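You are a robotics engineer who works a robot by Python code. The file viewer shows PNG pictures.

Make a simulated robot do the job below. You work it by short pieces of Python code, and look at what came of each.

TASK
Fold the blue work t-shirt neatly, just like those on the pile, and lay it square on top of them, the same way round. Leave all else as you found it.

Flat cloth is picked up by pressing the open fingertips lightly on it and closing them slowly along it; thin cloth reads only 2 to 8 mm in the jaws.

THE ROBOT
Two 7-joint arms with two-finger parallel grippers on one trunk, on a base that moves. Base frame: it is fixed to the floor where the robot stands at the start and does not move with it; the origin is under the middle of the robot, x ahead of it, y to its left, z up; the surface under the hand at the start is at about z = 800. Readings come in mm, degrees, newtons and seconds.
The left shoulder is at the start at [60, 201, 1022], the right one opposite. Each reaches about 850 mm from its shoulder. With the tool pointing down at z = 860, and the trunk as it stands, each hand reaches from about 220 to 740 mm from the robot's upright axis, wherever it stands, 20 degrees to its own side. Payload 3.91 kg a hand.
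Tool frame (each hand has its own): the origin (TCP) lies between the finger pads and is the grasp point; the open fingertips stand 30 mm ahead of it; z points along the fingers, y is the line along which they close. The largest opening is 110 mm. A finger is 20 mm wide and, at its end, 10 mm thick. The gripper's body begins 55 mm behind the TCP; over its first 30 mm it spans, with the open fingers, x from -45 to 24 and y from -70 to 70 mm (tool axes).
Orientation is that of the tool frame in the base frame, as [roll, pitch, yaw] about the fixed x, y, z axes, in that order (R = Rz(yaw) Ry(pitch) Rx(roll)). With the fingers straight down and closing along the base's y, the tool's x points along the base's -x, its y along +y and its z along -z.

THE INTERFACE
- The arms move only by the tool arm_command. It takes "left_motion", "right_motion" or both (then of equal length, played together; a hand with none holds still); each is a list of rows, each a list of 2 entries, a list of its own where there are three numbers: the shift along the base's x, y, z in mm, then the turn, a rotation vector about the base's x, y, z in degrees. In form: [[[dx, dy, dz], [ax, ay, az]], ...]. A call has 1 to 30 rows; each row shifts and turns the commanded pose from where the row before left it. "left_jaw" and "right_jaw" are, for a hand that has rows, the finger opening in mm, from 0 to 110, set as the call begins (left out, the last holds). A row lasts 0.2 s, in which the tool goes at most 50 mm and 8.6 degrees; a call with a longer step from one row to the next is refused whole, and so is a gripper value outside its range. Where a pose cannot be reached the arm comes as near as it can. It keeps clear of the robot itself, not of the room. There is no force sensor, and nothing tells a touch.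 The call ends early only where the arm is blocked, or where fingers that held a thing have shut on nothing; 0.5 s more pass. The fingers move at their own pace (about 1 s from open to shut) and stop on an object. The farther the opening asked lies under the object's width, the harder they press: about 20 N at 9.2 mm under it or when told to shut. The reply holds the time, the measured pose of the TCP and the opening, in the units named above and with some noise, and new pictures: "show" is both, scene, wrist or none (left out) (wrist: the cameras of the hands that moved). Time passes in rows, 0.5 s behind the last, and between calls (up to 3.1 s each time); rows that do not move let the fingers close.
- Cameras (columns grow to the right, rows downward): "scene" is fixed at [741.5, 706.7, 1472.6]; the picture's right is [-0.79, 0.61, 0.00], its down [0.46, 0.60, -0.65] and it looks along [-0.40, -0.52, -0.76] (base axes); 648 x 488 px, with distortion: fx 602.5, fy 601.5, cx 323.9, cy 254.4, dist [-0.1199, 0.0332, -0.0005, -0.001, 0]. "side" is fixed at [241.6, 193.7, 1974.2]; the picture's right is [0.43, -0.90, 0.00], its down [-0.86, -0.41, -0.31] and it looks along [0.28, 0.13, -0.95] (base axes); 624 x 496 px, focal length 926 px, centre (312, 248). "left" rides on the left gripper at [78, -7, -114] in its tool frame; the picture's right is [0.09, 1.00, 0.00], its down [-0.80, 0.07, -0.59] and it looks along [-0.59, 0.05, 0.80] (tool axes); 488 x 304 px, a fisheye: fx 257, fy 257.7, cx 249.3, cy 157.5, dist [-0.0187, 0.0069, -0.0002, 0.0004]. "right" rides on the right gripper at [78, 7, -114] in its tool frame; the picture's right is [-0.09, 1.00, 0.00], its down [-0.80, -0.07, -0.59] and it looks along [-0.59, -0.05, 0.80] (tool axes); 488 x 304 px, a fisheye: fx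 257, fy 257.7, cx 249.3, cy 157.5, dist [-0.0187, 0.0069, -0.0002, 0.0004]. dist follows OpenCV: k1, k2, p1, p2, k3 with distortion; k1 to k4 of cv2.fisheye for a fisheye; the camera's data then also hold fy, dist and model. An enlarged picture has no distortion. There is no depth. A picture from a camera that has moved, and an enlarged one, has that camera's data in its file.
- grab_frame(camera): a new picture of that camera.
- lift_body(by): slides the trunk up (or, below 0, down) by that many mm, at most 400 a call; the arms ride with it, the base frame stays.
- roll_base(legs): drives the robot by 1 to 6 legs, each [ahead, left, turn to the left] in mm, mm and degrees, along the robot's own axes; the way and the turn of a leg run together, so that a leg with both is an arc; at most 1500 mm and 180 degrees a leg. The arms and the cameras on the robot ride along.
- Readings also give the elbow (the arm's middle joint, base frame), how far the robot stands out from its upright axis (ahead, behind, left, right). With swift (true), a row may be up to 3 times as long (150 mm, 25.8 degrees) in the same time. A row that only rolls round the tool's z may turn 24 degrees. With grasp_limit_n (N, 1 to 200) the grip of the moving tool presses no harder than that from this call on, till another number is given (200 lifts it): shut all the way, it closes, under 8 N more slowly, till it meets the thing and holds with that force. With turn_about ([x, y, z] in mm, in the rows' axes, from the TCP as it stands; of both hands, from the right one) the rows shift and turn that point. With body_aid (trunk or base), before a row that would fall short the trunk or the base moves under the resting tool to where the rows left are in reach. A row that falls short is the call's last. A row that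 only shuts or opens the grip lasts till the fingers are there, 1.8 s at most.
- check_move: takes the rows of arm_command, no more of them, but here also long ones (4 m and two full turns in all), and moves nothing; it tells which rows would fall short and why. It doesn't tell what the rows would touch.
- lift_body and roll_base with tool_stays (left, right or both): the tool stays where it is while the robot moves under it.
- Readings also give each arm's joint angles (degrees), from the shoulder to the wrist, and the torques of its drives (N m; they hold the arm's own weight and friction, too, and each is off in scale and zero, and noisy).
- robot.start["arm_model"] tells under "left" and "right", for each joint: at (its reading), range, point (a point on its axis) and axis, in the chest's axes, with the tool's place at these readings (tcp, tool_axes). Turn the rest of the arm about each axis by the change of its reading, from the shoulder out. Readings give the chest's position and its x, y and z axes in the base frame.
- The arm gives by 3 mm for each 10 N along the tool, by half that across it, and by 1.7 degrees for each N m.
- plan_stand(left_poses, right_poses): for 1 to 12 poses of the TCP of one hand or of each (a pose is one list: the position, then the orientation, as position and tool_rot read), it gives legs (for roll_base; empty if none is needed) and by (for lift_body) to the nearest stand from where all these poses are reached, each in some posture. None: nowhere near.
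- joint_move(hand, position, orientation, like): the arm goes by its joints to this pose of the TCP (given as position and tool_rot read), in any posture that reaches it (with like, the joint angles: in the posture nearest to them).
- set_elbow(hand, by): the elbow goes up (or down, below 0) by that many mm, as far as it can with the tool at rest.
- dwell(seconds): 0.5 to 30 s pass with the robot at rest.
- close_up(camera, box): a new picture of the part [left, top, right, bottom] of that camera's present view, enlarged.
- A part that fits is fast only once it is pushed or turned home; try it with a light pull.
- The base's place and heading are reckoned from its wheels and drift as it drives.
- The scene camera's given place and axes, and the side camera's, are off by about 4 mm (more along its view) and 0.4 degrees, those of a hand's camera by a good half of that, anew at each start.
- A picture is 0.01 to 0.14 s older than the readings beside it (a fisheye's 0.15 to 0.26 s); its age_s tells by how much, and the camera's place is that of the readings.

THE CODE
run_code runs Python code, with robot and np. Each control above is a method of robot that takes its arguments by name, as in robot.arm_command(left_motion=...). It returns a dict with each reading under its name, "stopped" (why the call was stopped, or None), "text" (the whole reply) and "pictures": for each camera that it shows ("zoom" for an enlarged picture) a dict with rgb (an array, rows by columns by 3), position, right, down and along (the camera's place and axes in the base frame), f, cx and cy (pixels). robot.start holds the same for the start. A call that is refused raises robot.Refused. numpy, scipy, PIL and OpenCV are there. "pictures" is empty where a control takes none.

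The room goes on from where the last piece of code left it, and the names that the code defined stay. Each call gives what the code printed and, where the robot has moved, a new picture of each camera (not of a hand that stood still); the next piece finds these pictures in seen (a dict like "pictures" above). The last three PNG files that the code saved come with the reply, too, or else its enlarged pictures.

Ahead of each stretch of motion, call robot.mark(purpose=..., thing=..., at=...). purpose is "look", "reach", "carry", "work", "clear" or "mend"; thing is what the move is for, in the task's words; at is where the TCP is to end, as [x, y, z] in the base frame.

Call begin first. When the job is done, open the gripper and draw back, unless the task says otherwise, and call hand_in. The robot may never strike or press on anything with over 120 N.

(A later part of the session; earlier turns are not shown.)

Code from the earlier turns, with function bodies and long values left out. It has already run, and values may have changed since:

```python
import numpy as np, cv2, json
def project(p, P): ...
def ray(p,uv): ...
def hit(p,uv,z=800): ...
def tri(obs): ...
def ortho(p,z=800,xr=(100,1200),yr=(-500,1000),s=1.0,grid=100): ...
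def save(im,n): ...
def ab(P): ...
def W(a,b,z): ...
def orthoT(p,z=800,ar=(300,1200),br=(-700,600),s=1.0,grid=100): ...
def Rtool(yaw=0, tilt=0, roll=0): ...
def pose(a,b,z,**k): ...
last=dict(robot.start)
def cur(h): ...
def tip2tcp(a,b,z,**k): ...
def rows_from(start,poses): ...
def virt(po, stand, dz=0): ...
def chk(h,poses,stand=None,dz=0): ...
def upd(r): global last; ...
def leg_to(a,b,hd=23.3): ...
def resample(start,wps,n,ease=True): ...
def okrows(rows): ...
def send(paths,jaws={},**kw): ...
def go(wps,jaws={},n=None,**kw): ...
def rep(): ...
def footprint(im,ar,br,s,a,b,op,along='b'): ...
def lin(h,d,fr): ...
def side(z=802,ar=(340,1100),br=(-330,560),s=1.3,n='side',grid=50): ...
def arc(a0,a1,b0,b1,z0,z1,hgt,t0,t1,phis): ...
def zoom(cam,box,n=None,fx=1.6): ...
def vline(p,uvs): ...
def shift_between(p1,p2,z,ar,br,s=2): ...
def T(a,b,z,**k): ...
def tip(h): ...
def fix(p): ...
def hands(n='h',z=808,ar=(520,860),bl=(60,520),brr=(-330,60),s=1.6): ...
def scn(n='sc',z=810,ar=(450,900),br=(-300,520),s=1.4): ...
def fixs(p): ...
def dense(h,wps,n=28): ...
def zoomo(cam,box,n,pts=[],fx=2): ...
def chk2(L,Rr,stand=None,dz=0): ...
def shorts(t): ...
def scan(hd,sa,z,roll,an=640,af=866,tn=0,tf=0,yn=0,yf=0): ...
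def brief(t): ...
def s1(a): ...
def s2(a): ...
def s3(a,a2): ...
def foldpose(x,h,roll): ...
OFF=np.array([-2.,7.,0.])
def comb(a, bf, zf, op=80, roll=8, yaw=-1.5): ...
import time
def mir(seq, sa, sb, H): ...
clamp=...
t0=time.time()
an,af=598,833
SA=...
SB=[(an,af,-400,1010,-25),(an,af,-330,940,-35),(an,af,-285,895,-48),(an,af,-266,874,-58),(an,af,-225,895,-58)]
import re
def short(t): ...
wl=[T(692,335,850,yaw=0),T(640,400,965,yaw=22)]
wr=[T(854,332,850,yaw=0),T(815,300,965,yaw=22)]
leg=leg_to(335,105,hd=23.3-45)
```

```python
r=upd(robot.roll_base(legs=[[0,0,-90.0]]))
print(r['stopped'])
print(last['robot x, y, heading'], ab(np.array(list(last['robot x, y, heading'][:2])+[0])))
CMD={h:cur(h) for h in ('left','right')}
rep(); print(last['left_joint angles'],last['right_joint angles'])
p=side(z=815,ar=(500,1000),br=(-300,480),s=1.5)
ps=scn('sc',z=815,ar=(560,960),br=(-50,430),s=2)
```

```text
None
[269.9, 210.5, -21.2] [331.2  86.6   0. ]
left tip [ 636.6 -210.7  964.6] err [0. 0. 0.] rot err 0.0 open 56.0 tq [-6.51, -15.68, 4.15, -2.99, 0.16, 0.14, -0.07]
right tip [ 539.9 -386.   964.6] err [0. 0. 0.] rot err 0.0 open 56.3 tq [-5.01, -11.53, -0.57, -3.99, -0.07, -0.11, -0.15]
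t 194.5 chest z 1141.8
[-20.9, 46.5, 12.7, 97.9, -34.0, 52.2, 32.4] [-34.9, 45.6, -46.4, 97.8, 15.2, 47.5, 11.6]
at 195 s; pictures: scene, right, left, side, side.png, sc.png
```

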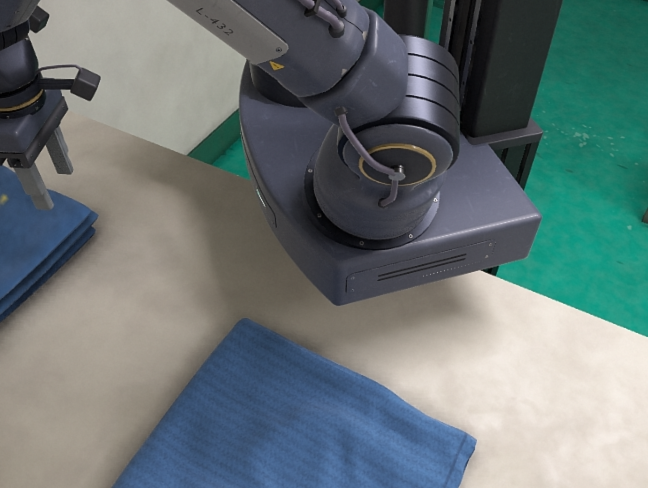

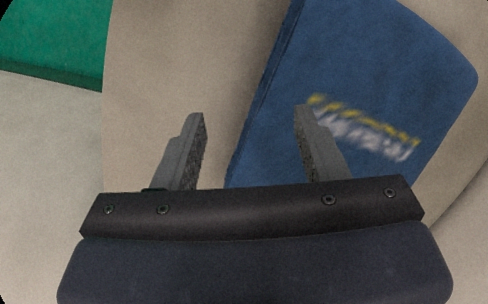

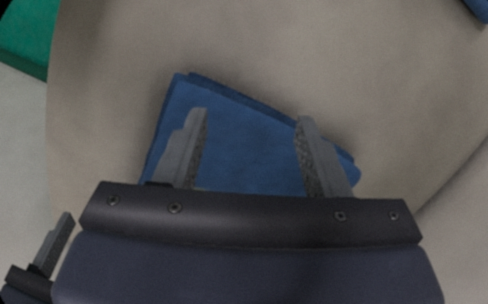

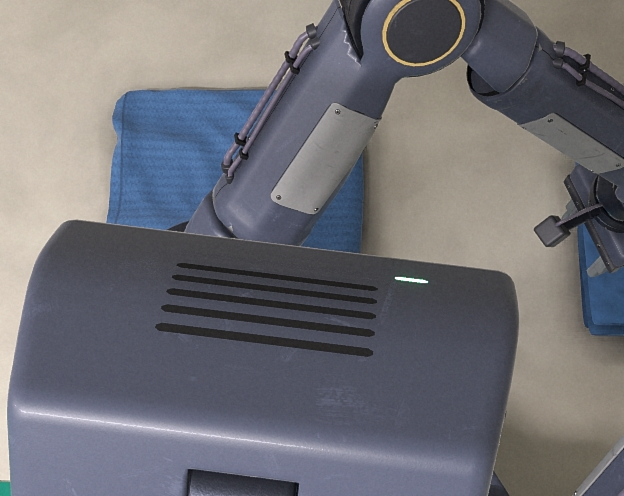

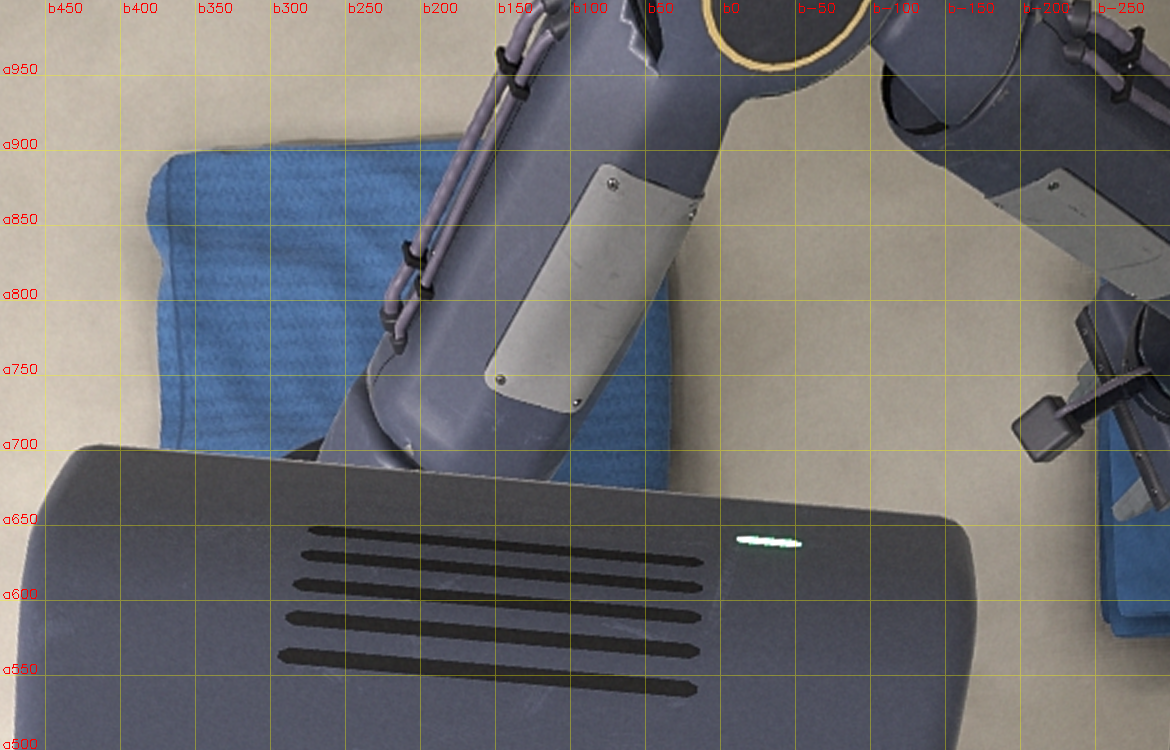

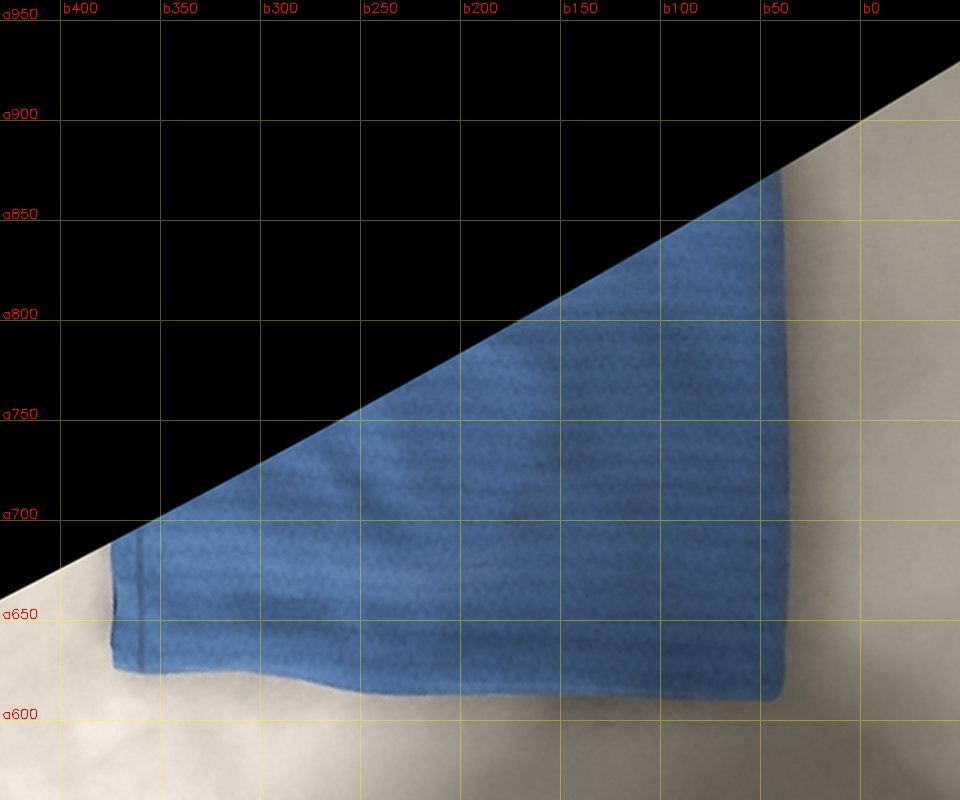

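```python
aN,aF=641,877
wl=[T(790,-115,945,yaw=-35,roll=12),comb(aF,-10,870,op=66,roll=26,yaw=-5),comb(aF,10,818,op=66,roll=30,yaw=0)]
wr=[T(585,-200,950,yaw=-35,roll=12),comb(aN-3,-15,875,op=66,roll=26,yaw=-5),comb(aN,10,818,op=66,roll=30,yaw=0)]
sl=[comb(aF,35,805,op=66,roll=32,yaw=0),comb(aF,50,808,op=66,roll=48,yaw=0),comb(aF,70,809,op=66,roll=62,yaw=0)]
sr=[comb(aN,35,805,op=66,roll=32,yaw=0),comb(aN,50,808,op=66,roll=48,yaw=0),comb(aN,70,809,op=66,roll=62,yaw=0)]
print(brief(chk2(dense('left',wl,20)+sl,dense('right',wr,20)+sr)))
```

```text
every row is in reach
at 195 s; pictures: scene, side
```

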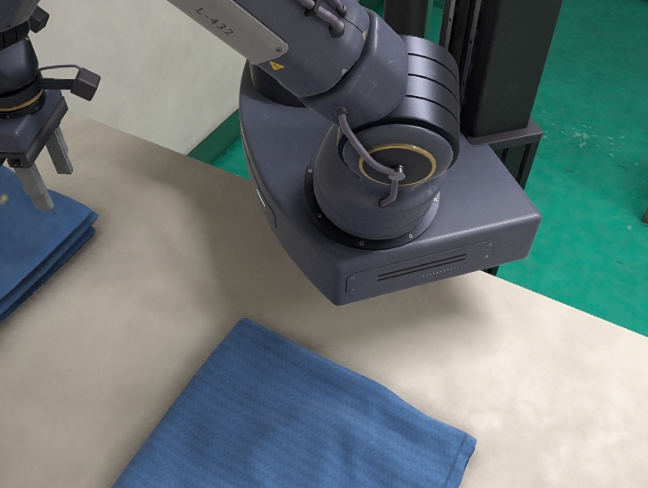

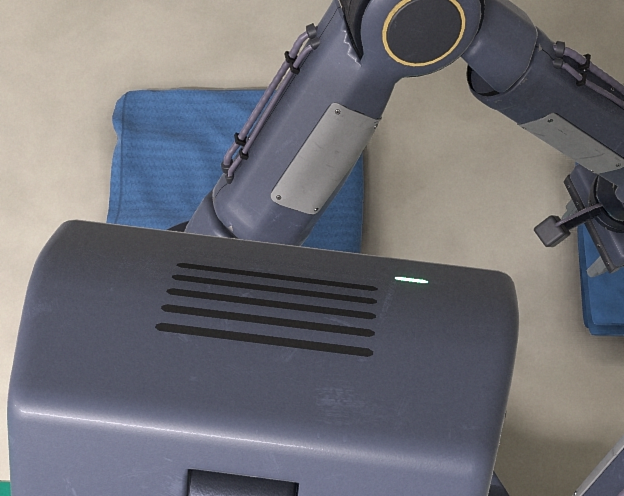

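```python
r=go({'left':wl,'right':wr},jaws={'left':66,'right':66},n=15)
ZL=zoomo('left',[120,10,390,200],'z1',fx=2)
ZR=zoomo('right',[120,10,390,200],'z3',fx=2)
l=fix(robot.grab_frame(camera='left')['pictures']['left']); rr=fix(robot.grab_frame(camera='right')['pictures']['right'])
im=np.hstack([orthoT(l,812,(790,940),(-30,130),4,20),orthoT(rr,812,(580,730),(-30,130),4,20)])
save(np.clip(im.astype(float)*1.4,0,255).astype(np.uint8),'h')
```

```text
left tip [877.8  39.  834.3] err [ 0.9  0.5 -0.2] rot err 0.2 open 65.8 tq [-8.69, -17.18, 1.51, -2.33, 0.01, 0.95, -0.07]
right tip [640.6  38.1 834.1] err [-0.3 -0.5 -0.4] rot err 0.3 open 66.4 tq [-4.2, -16.98, 3.74, -1.27, 0.08, 0.11, -0.24]
t 198.6 chest z 1141.2
at 199 s; pictures: scene, right, left, side, z1.png, z3.png, h.png
```

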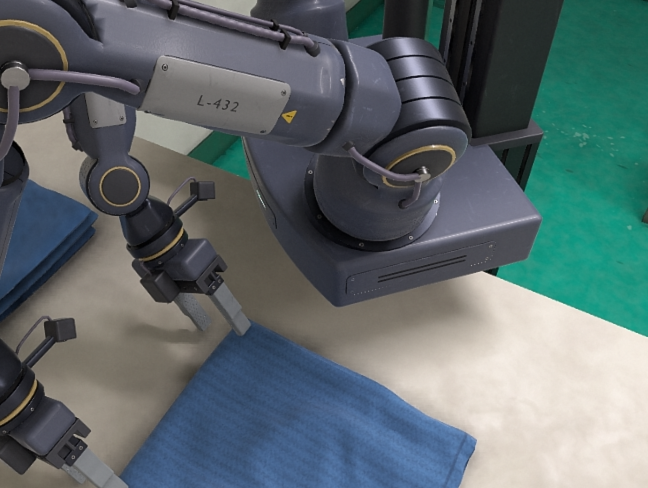

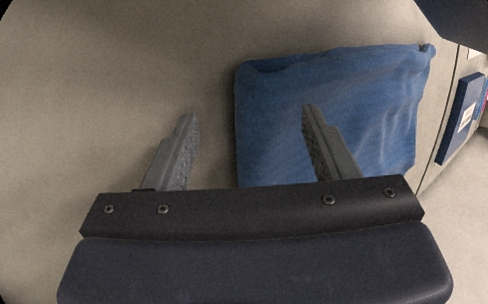

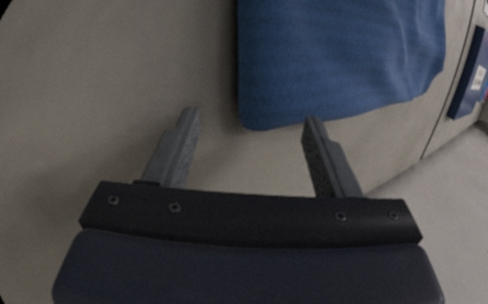

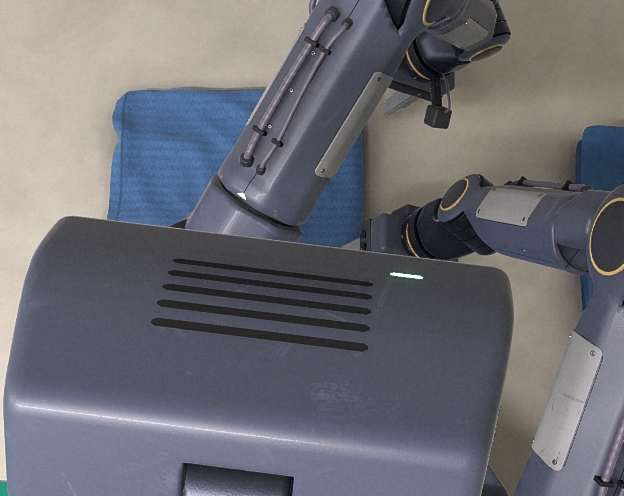

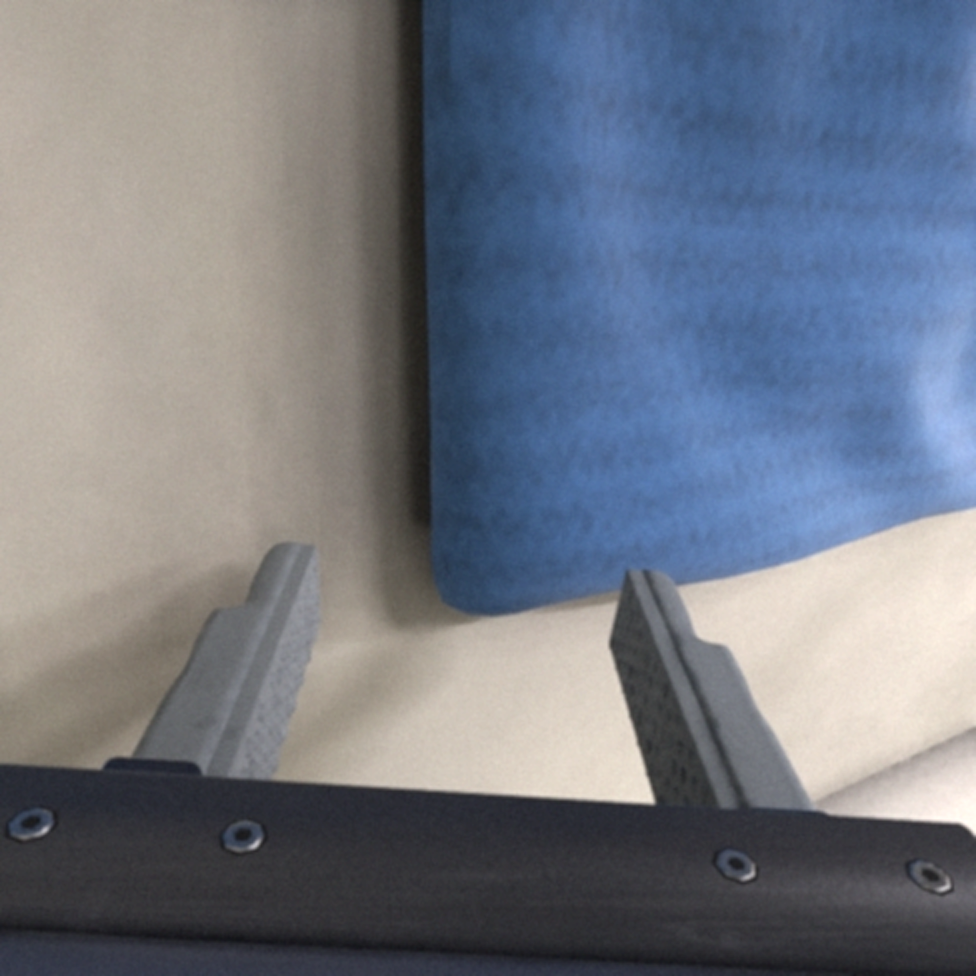

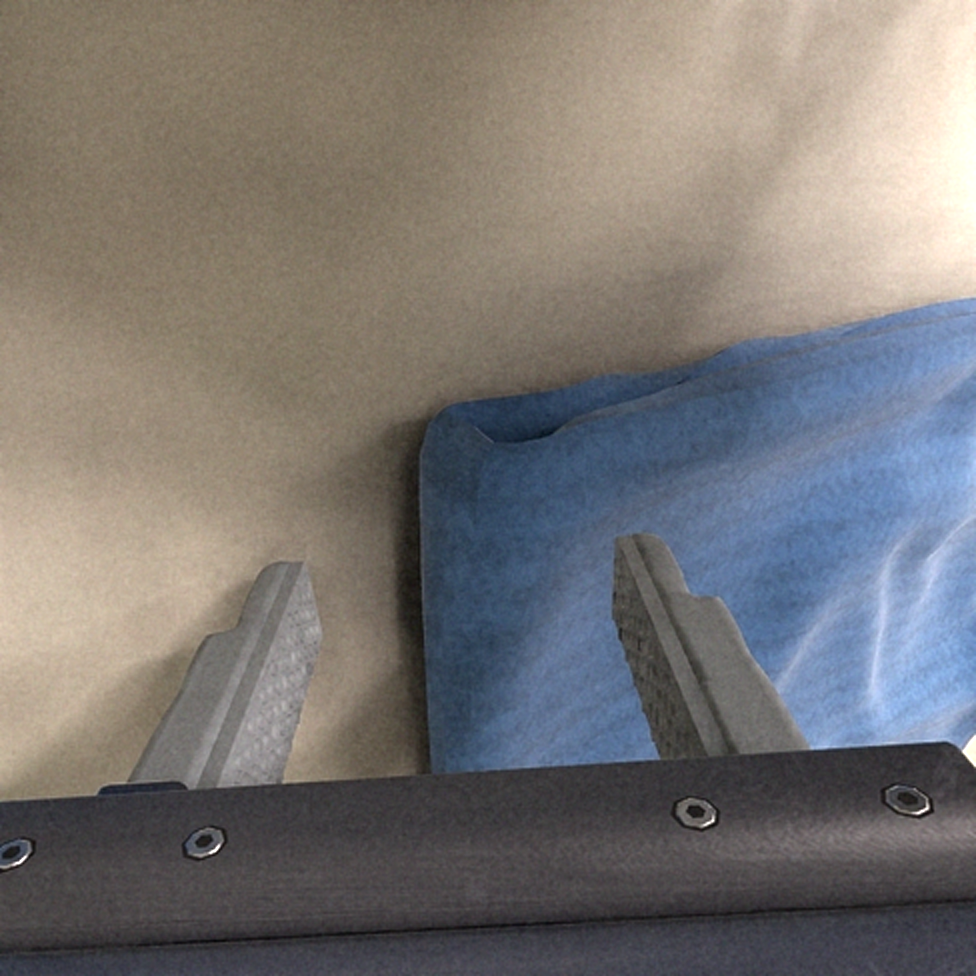

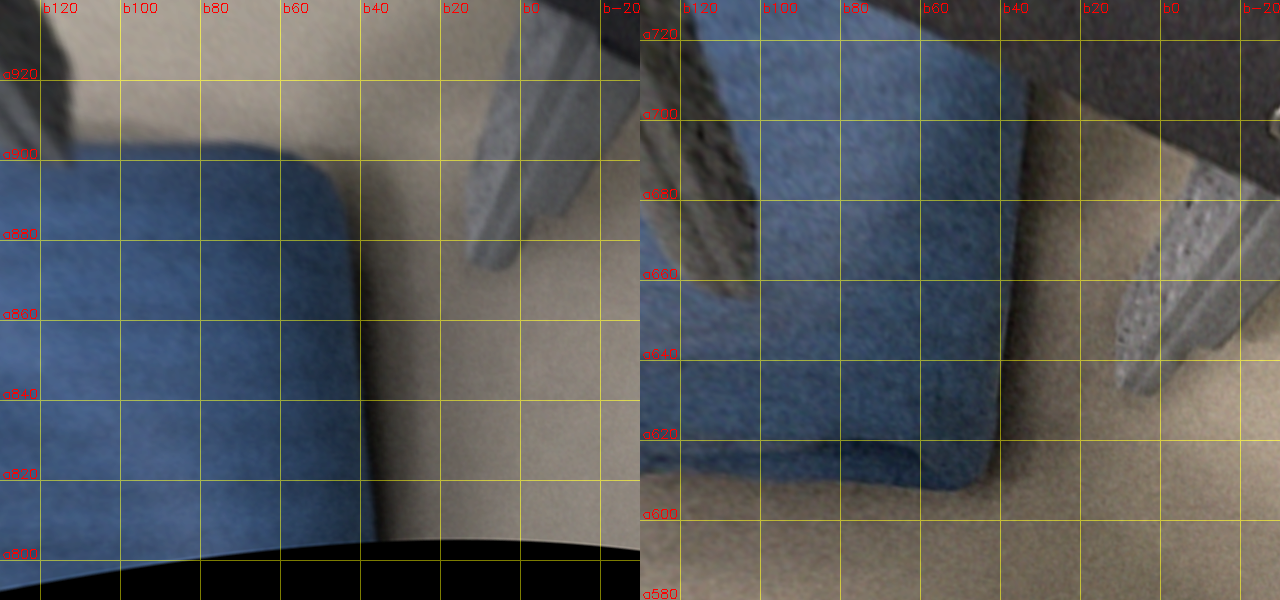

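```python
aN,aF=642,873
def both(seq,op=66):
    return {'left':[comb(aF,b+2,z,op=op,roll=ro,yaw=0) for b,z,ro in seq],'right':[comb(aN,b,z,op=op,roll=ro,yaw=0) for b,z,ro in seq]}
r=send(both([(18,809,30),(28,804.5,30),(40,804.2,31),(50,804.8,35),(56,806,41)]))
ZL=zoomo('left',[140,30,370,190],'z1',fx=1.6)
ZR=zoomo('right',[140,30,370,190],'z3',fx=1.6)
z2=zoomo('scene',[150,270,310,390],'z2',fx=1.6)
```

```text
left tip [872.9  81.9 828.6] err [-0.1 -0.9  1. ] rot err 0.3 open 65.8 tq [-6.83, -16.13, -0.5, -1.29, -0.33, 1.19, -0.05]
right tip [641.3  80.5 828.3] err [-0.7 -0.3  0.8] rot err 0.4 open 66.4 tq [-4.5, -14.75, 5.61, -0.57, 0.23, 0.23, -0.29]
t 200.2 chest z 1141.6
at 200 s; pictures: scene, right, left, side, z1.png, z3.png, z2.png
```

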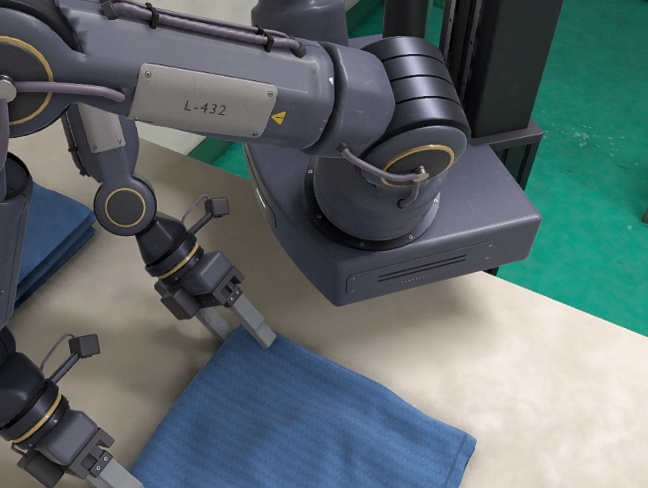

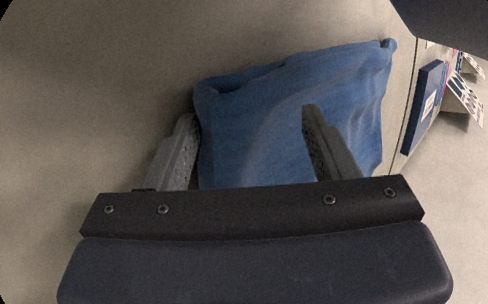

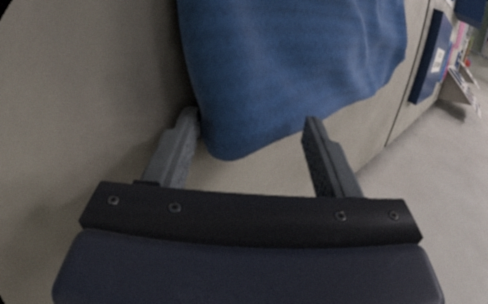

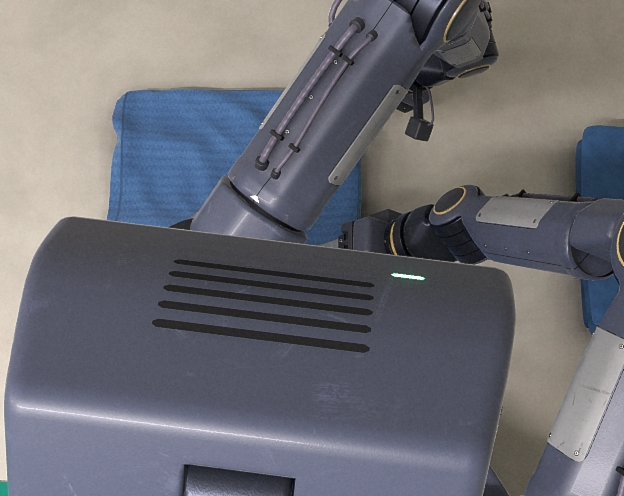

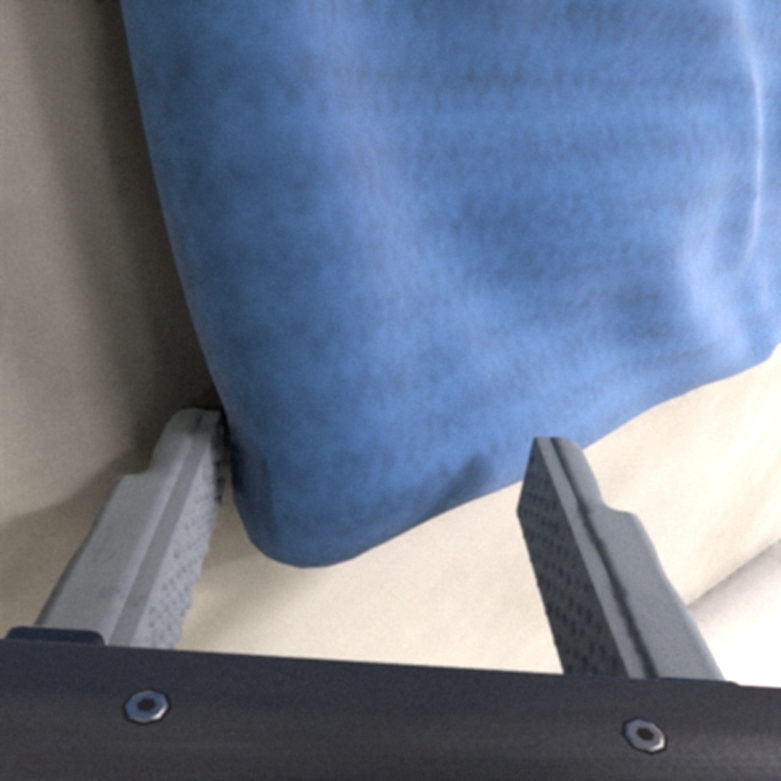

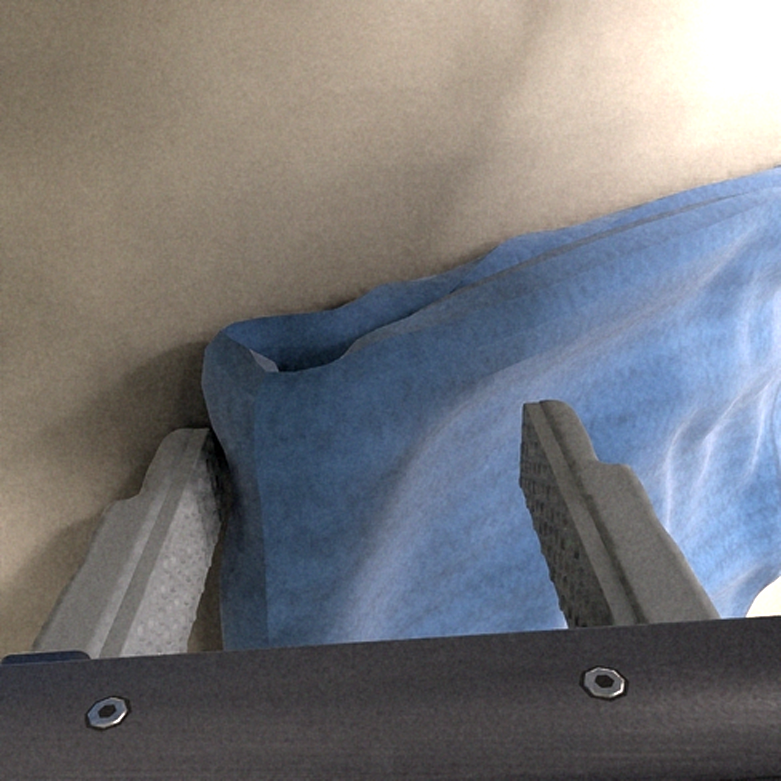

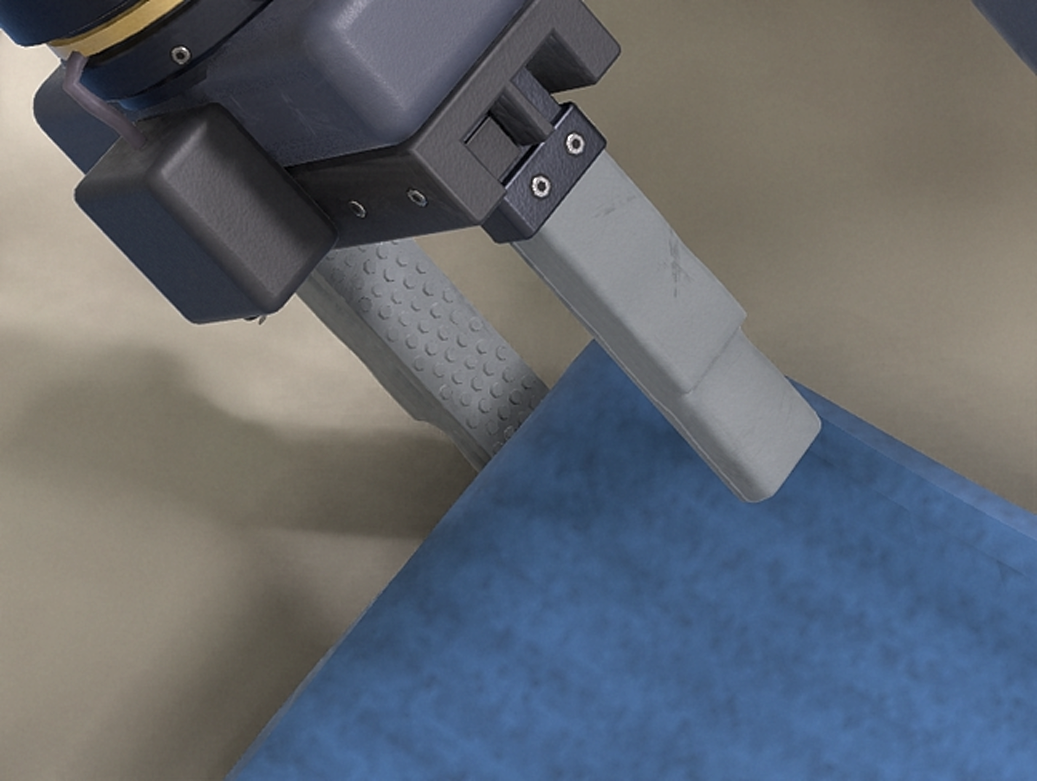

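```python
def both2(seq):
    return {'left':[comb(aF,b+2,z,op=op,roll=ro,yaw=0) for b,z,ro,op in seq],'right':[comb(aN,b,z,op=op,roll=ro,yaw=0) for b,z,ro,op in seq]}
r=send(both2([(60,807.3,44,58),(64,808,47,48),(66,808,47,42),(66,808,47,40)]),jaws={'left':40,'right':40})
ZL=zoomo('left',[140,30,370,190],'z1',fx=1.6)
ZR=zoomo('right',[140,30,370,190],'z3',fx=1.6)
z2=zoomo('scene',[160,280,320,400],'z2',fx=1.6)
```

```text
left tip [873.4  81.2 822.7] err [ 0.4 -0.5  0. ] rot err 0.2 open 40.0 tq [-7.45, -17.74, 0.15, -1.83, -0.17, 1.32, -0.05]
right tip [641.4  79.4 823.2] err [-0.6 -0.3  0.5] rot err 0.1 open 40.3 tq [-4.24, -16.04, 4.89, 0.26, 0.18, 0.39, -0.13]
t 201.6 chest z 1141.6
at 202 s; pictures: scene, right, left, side, z1.png, z3.png, z2.png
```

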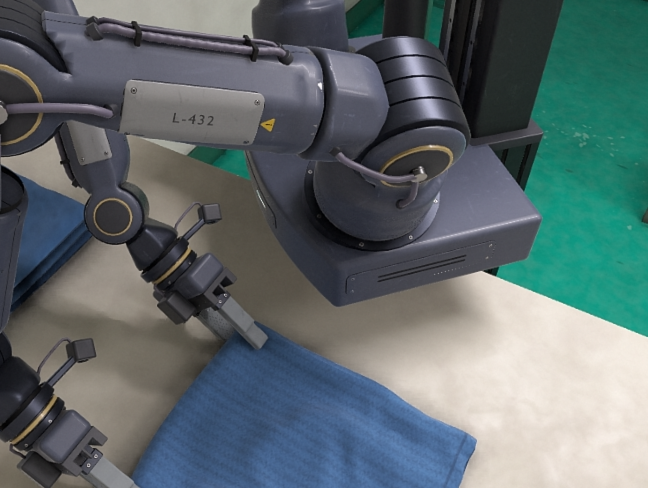

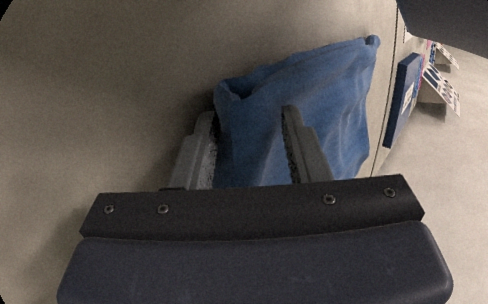

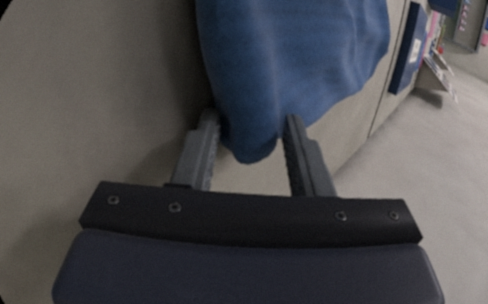

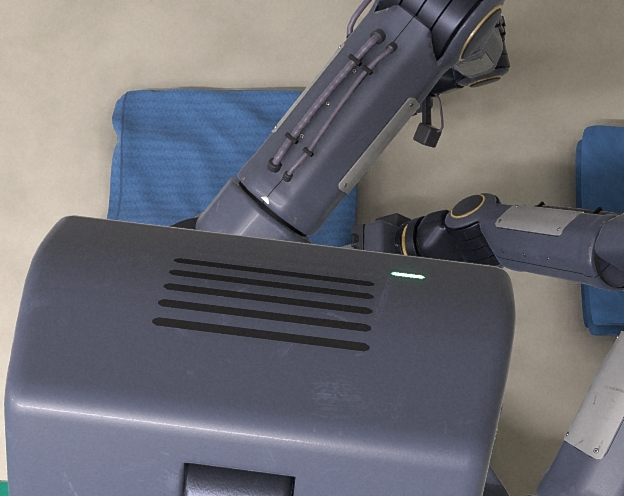

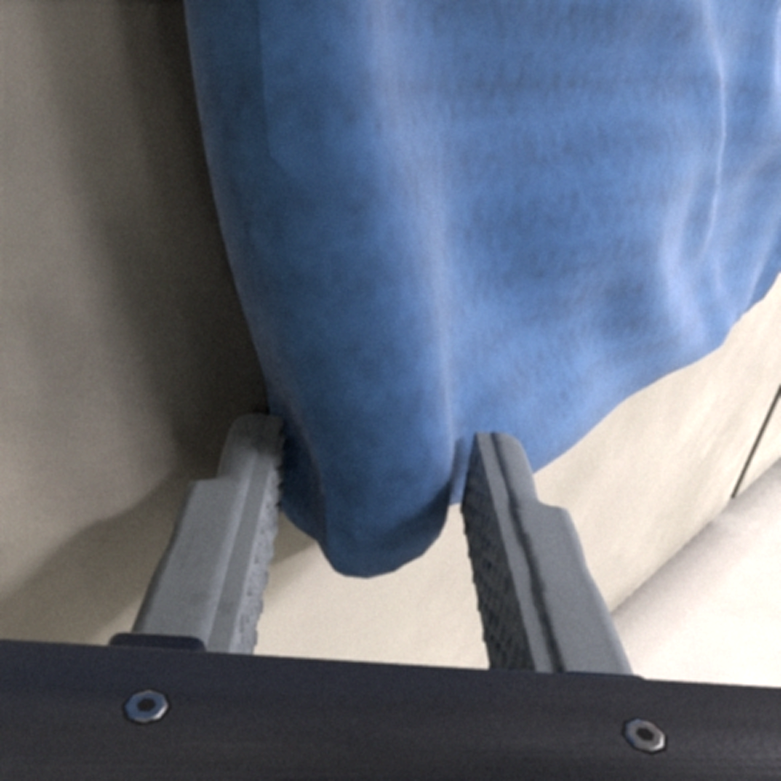

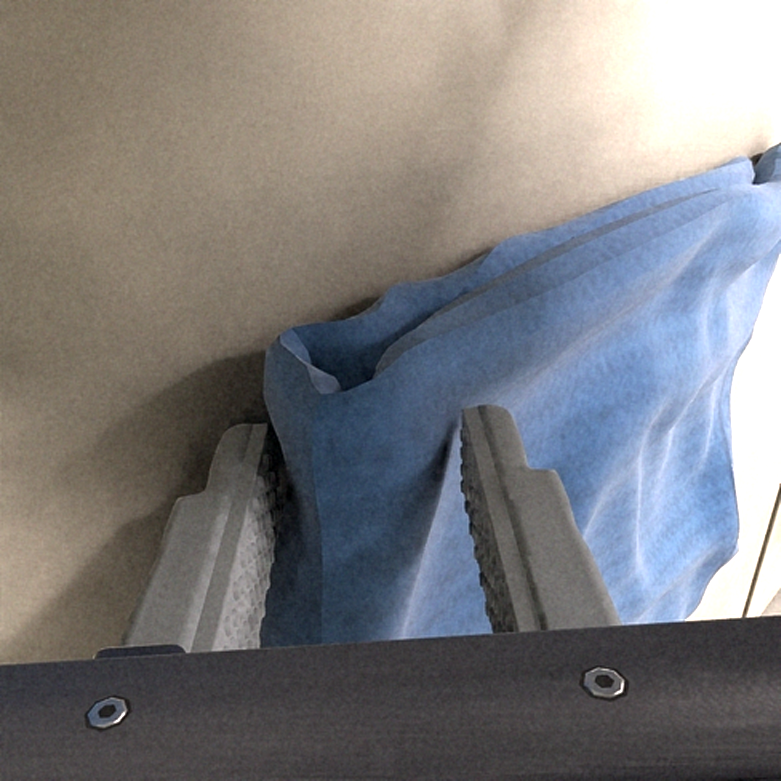

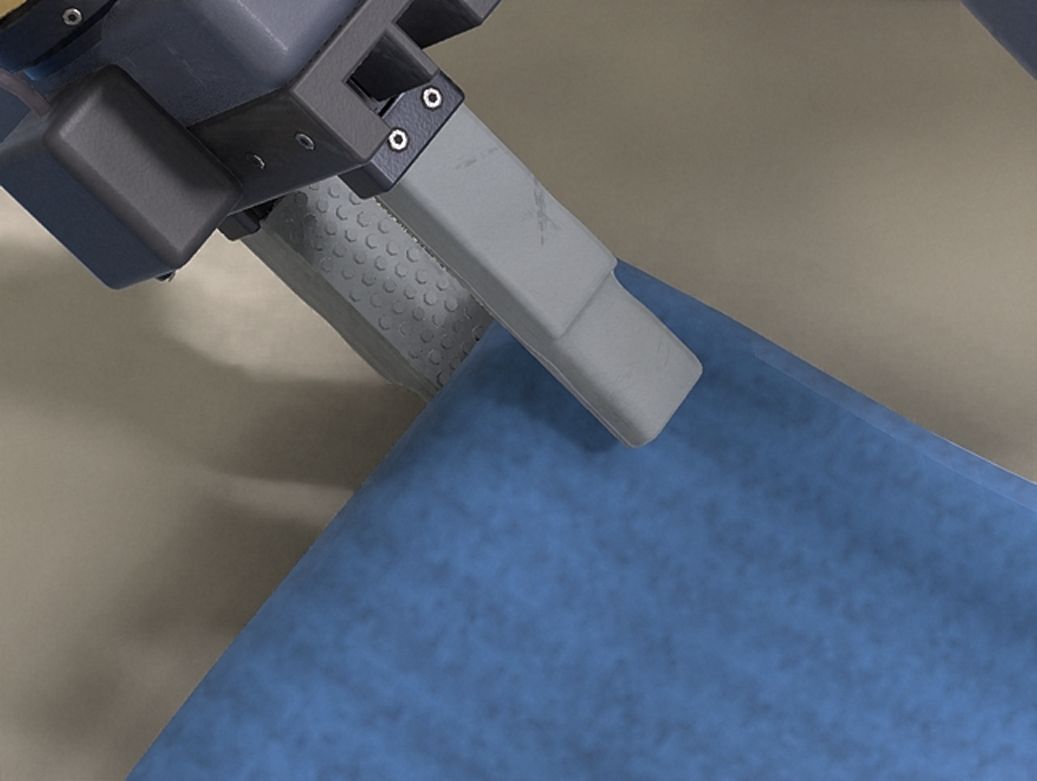

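```python
n=11
seq=[(66.5+0.15*i,807.6,max(42,46-2*i),40-30*min(1,(i+0.7)/n)) for i in range(n)]
r=send(both2(seq),jaws={'left':0,'right':0},grasp_limit_n=7)
ZL=zoomo('left',[140,30,370,190],'z1',fx=1.6)
ZR=zoomo('right',[140,30,370,190],'z3',fx=1.6)
z2=zoomo('scene',[160,280,320,400],'z2',fx=1.6)
```

```text
left tip [873.1  73.4 812. ] err [ 0.3 -0.7  0.7] rot err 0.4 open 14.2 tq [-7.67, -17.44, 0.95, -2.02, -0.08, 0.73, -0.13]
right tip [641.   71.4 812. ] err [-1.  -0.7  0.8] rot err 0.1 open 11.6 tq [-4.29, -15.03, 4.15, -0.02, 0.08, 0.38, -0.2]
t 204.2 chest z 1141.7
at 205 s; pictures: scene, right, left, side, z1.png, z3.png, z2.png
```

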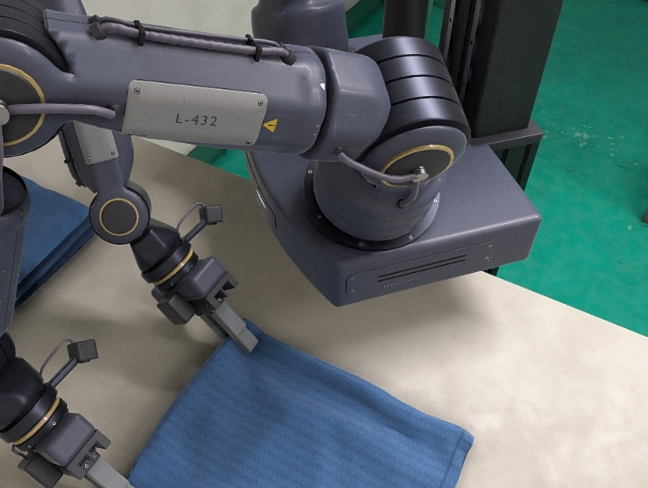

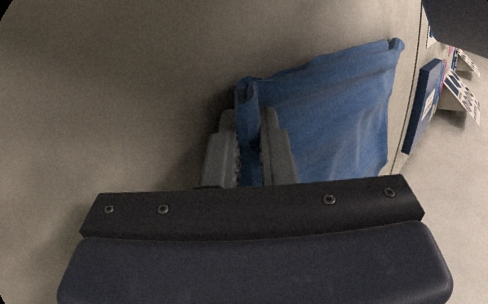

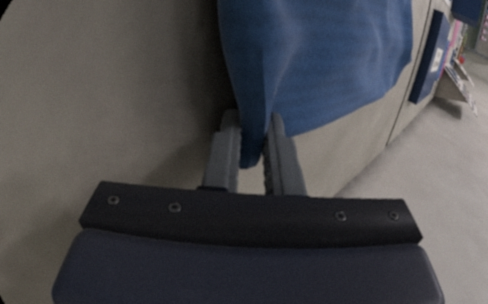

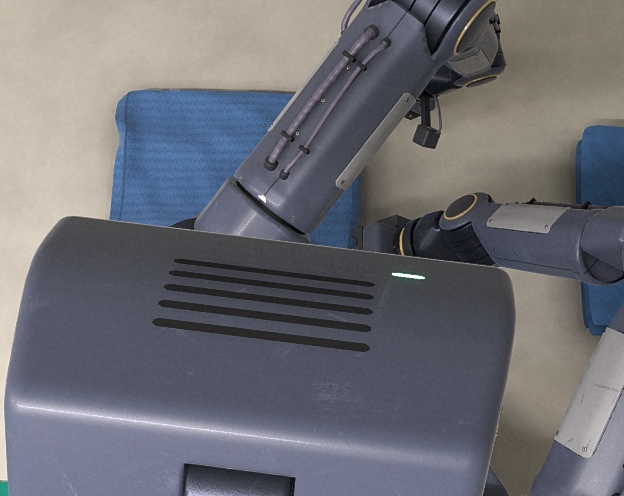

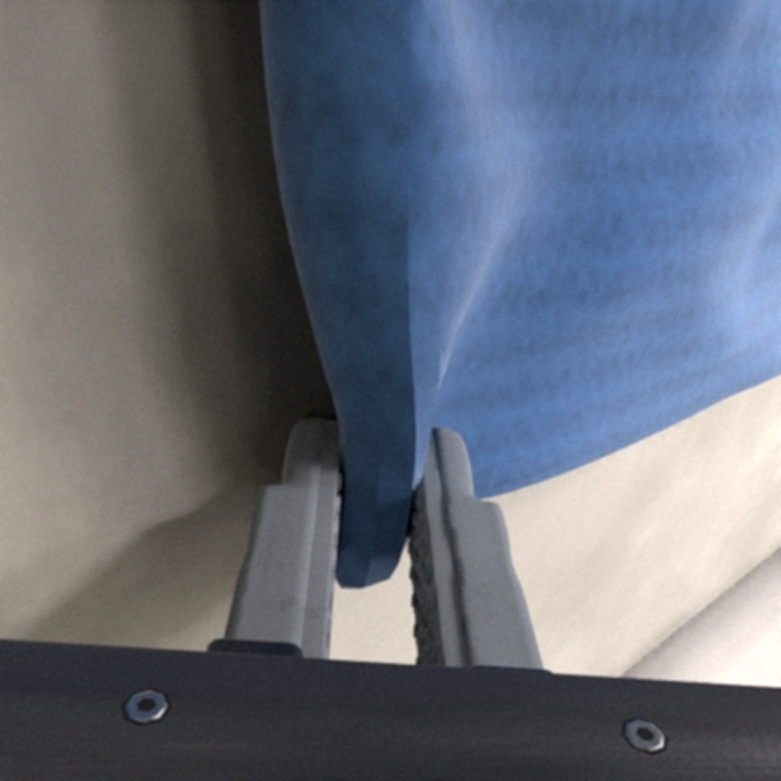

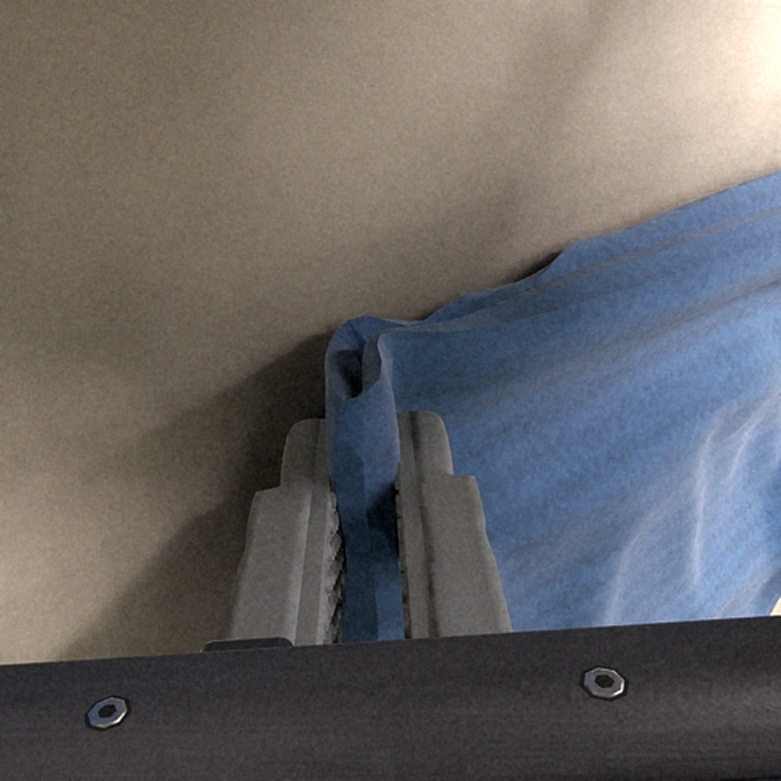

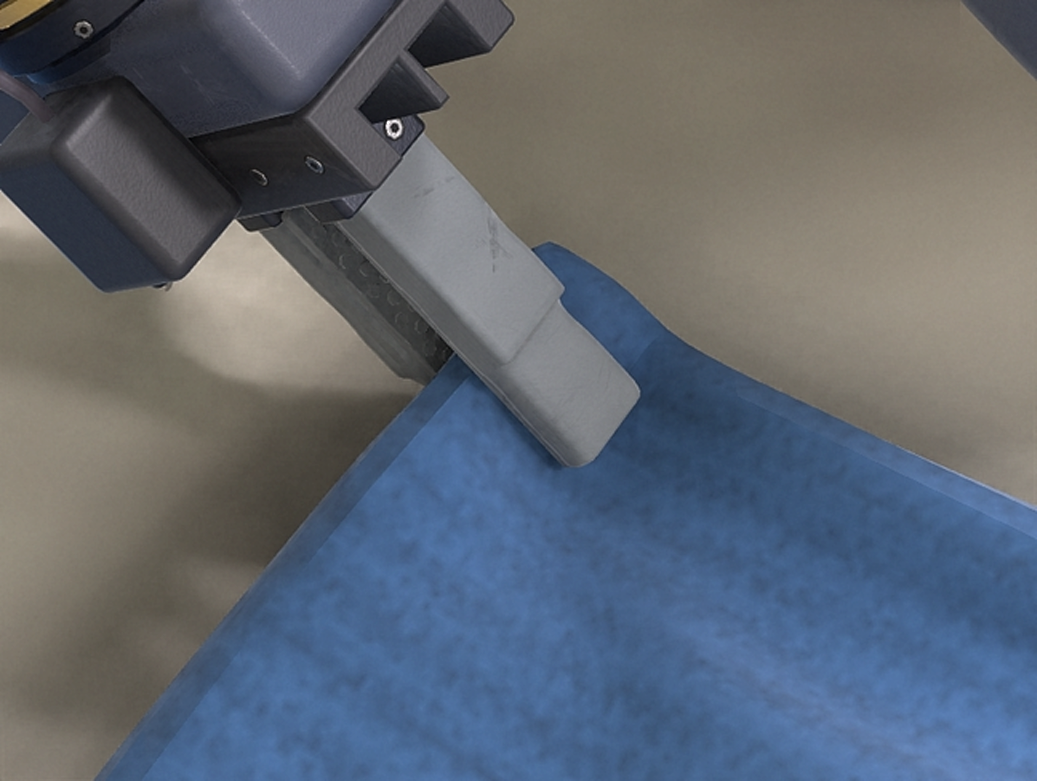

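```python
ps=fixs(robot.grab_frame(camera='scene')['pictures']['scene'])
print('shelf corner',ab(hit(ps,(337,305),903)),ab(hit(ps,(275,238),903)))
r=send({'left':lin('left',(0,0,0.5),[0.5,1,1]),'right':lin('right',(0,0,0.5),[0.5,1,1])},jaws={'left':0,'right':0},grasp_limit_n=20)
robot.mark(purpose="carry",thing="folded blue t-shirt onto the pile",at=[float(x) for x in T(600,-268,872,roll=-55)[0]])
def pair(seq):
    return {'left':[T(af,b+1,z,roll=ro) for an,af,b,z,ro in seq],'right':[T(an,b-1,z,roll=ro) for an,af,b,z,ro in seq]}
up1=[(642,873,68,840,42),(641.5,874,55,900,36)]
r=go(pair(up1),n=6)
up2=[(641,874,25,1000,25),(640,873,-20,1100,13),(630,863,-70,1180,5),(610,843,-130,1228,0),(599,832,-190,1238,0)]
P=pair(up2); print(brief(chk2(dense('left',P['left'],16),dense('right',P['right'],16))))
ZL=zoomo('left',[140,30,370,190],'z1',fx=1.6)
ZR=zoomo('right',[140,30,370,190],'z3',fx=1.6)
```

```text
shelf corner [[592.  162.7 903. ]] [[536.9  43.4 903. ]]
left tip [873.   73.9 813.3] err [ 0.  -0.3  1.5] rot err 0.4 open 10.4 tq [-8.08, -17.05, 1.01, -1.64, 0.09, 0.07, -0.12]
right tip [641.1  71.4 812.6] err [-1.  -0.7  0.8] rot err 0.3 open 9.3 tq [-4.14, -15.77, 3.65, -0.33, -0.05, 0.2, -0.22]
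t 205.9 chest z 1141.7
left tip [873.5  55.7 900.5] err [-0.5 -0.2  0.5] rot err 0.1 open 9.3 tq [-7.21, -16.51, 1.06, -2.62, -0.31, 1.01, -0.18]
right tip [640.9  53.7 900.3] err [-0.5 -0.3  0.2] rot err 0.2 open 8.7 tq [-4.09, -15.19, 4.01, -2.13, 0.19, 0.3, -0.23]
t 207.6 chest z 1141.9
every row is in reach
at 208 s; pictures: scene, right, left, side, z1.png, z3.png
```

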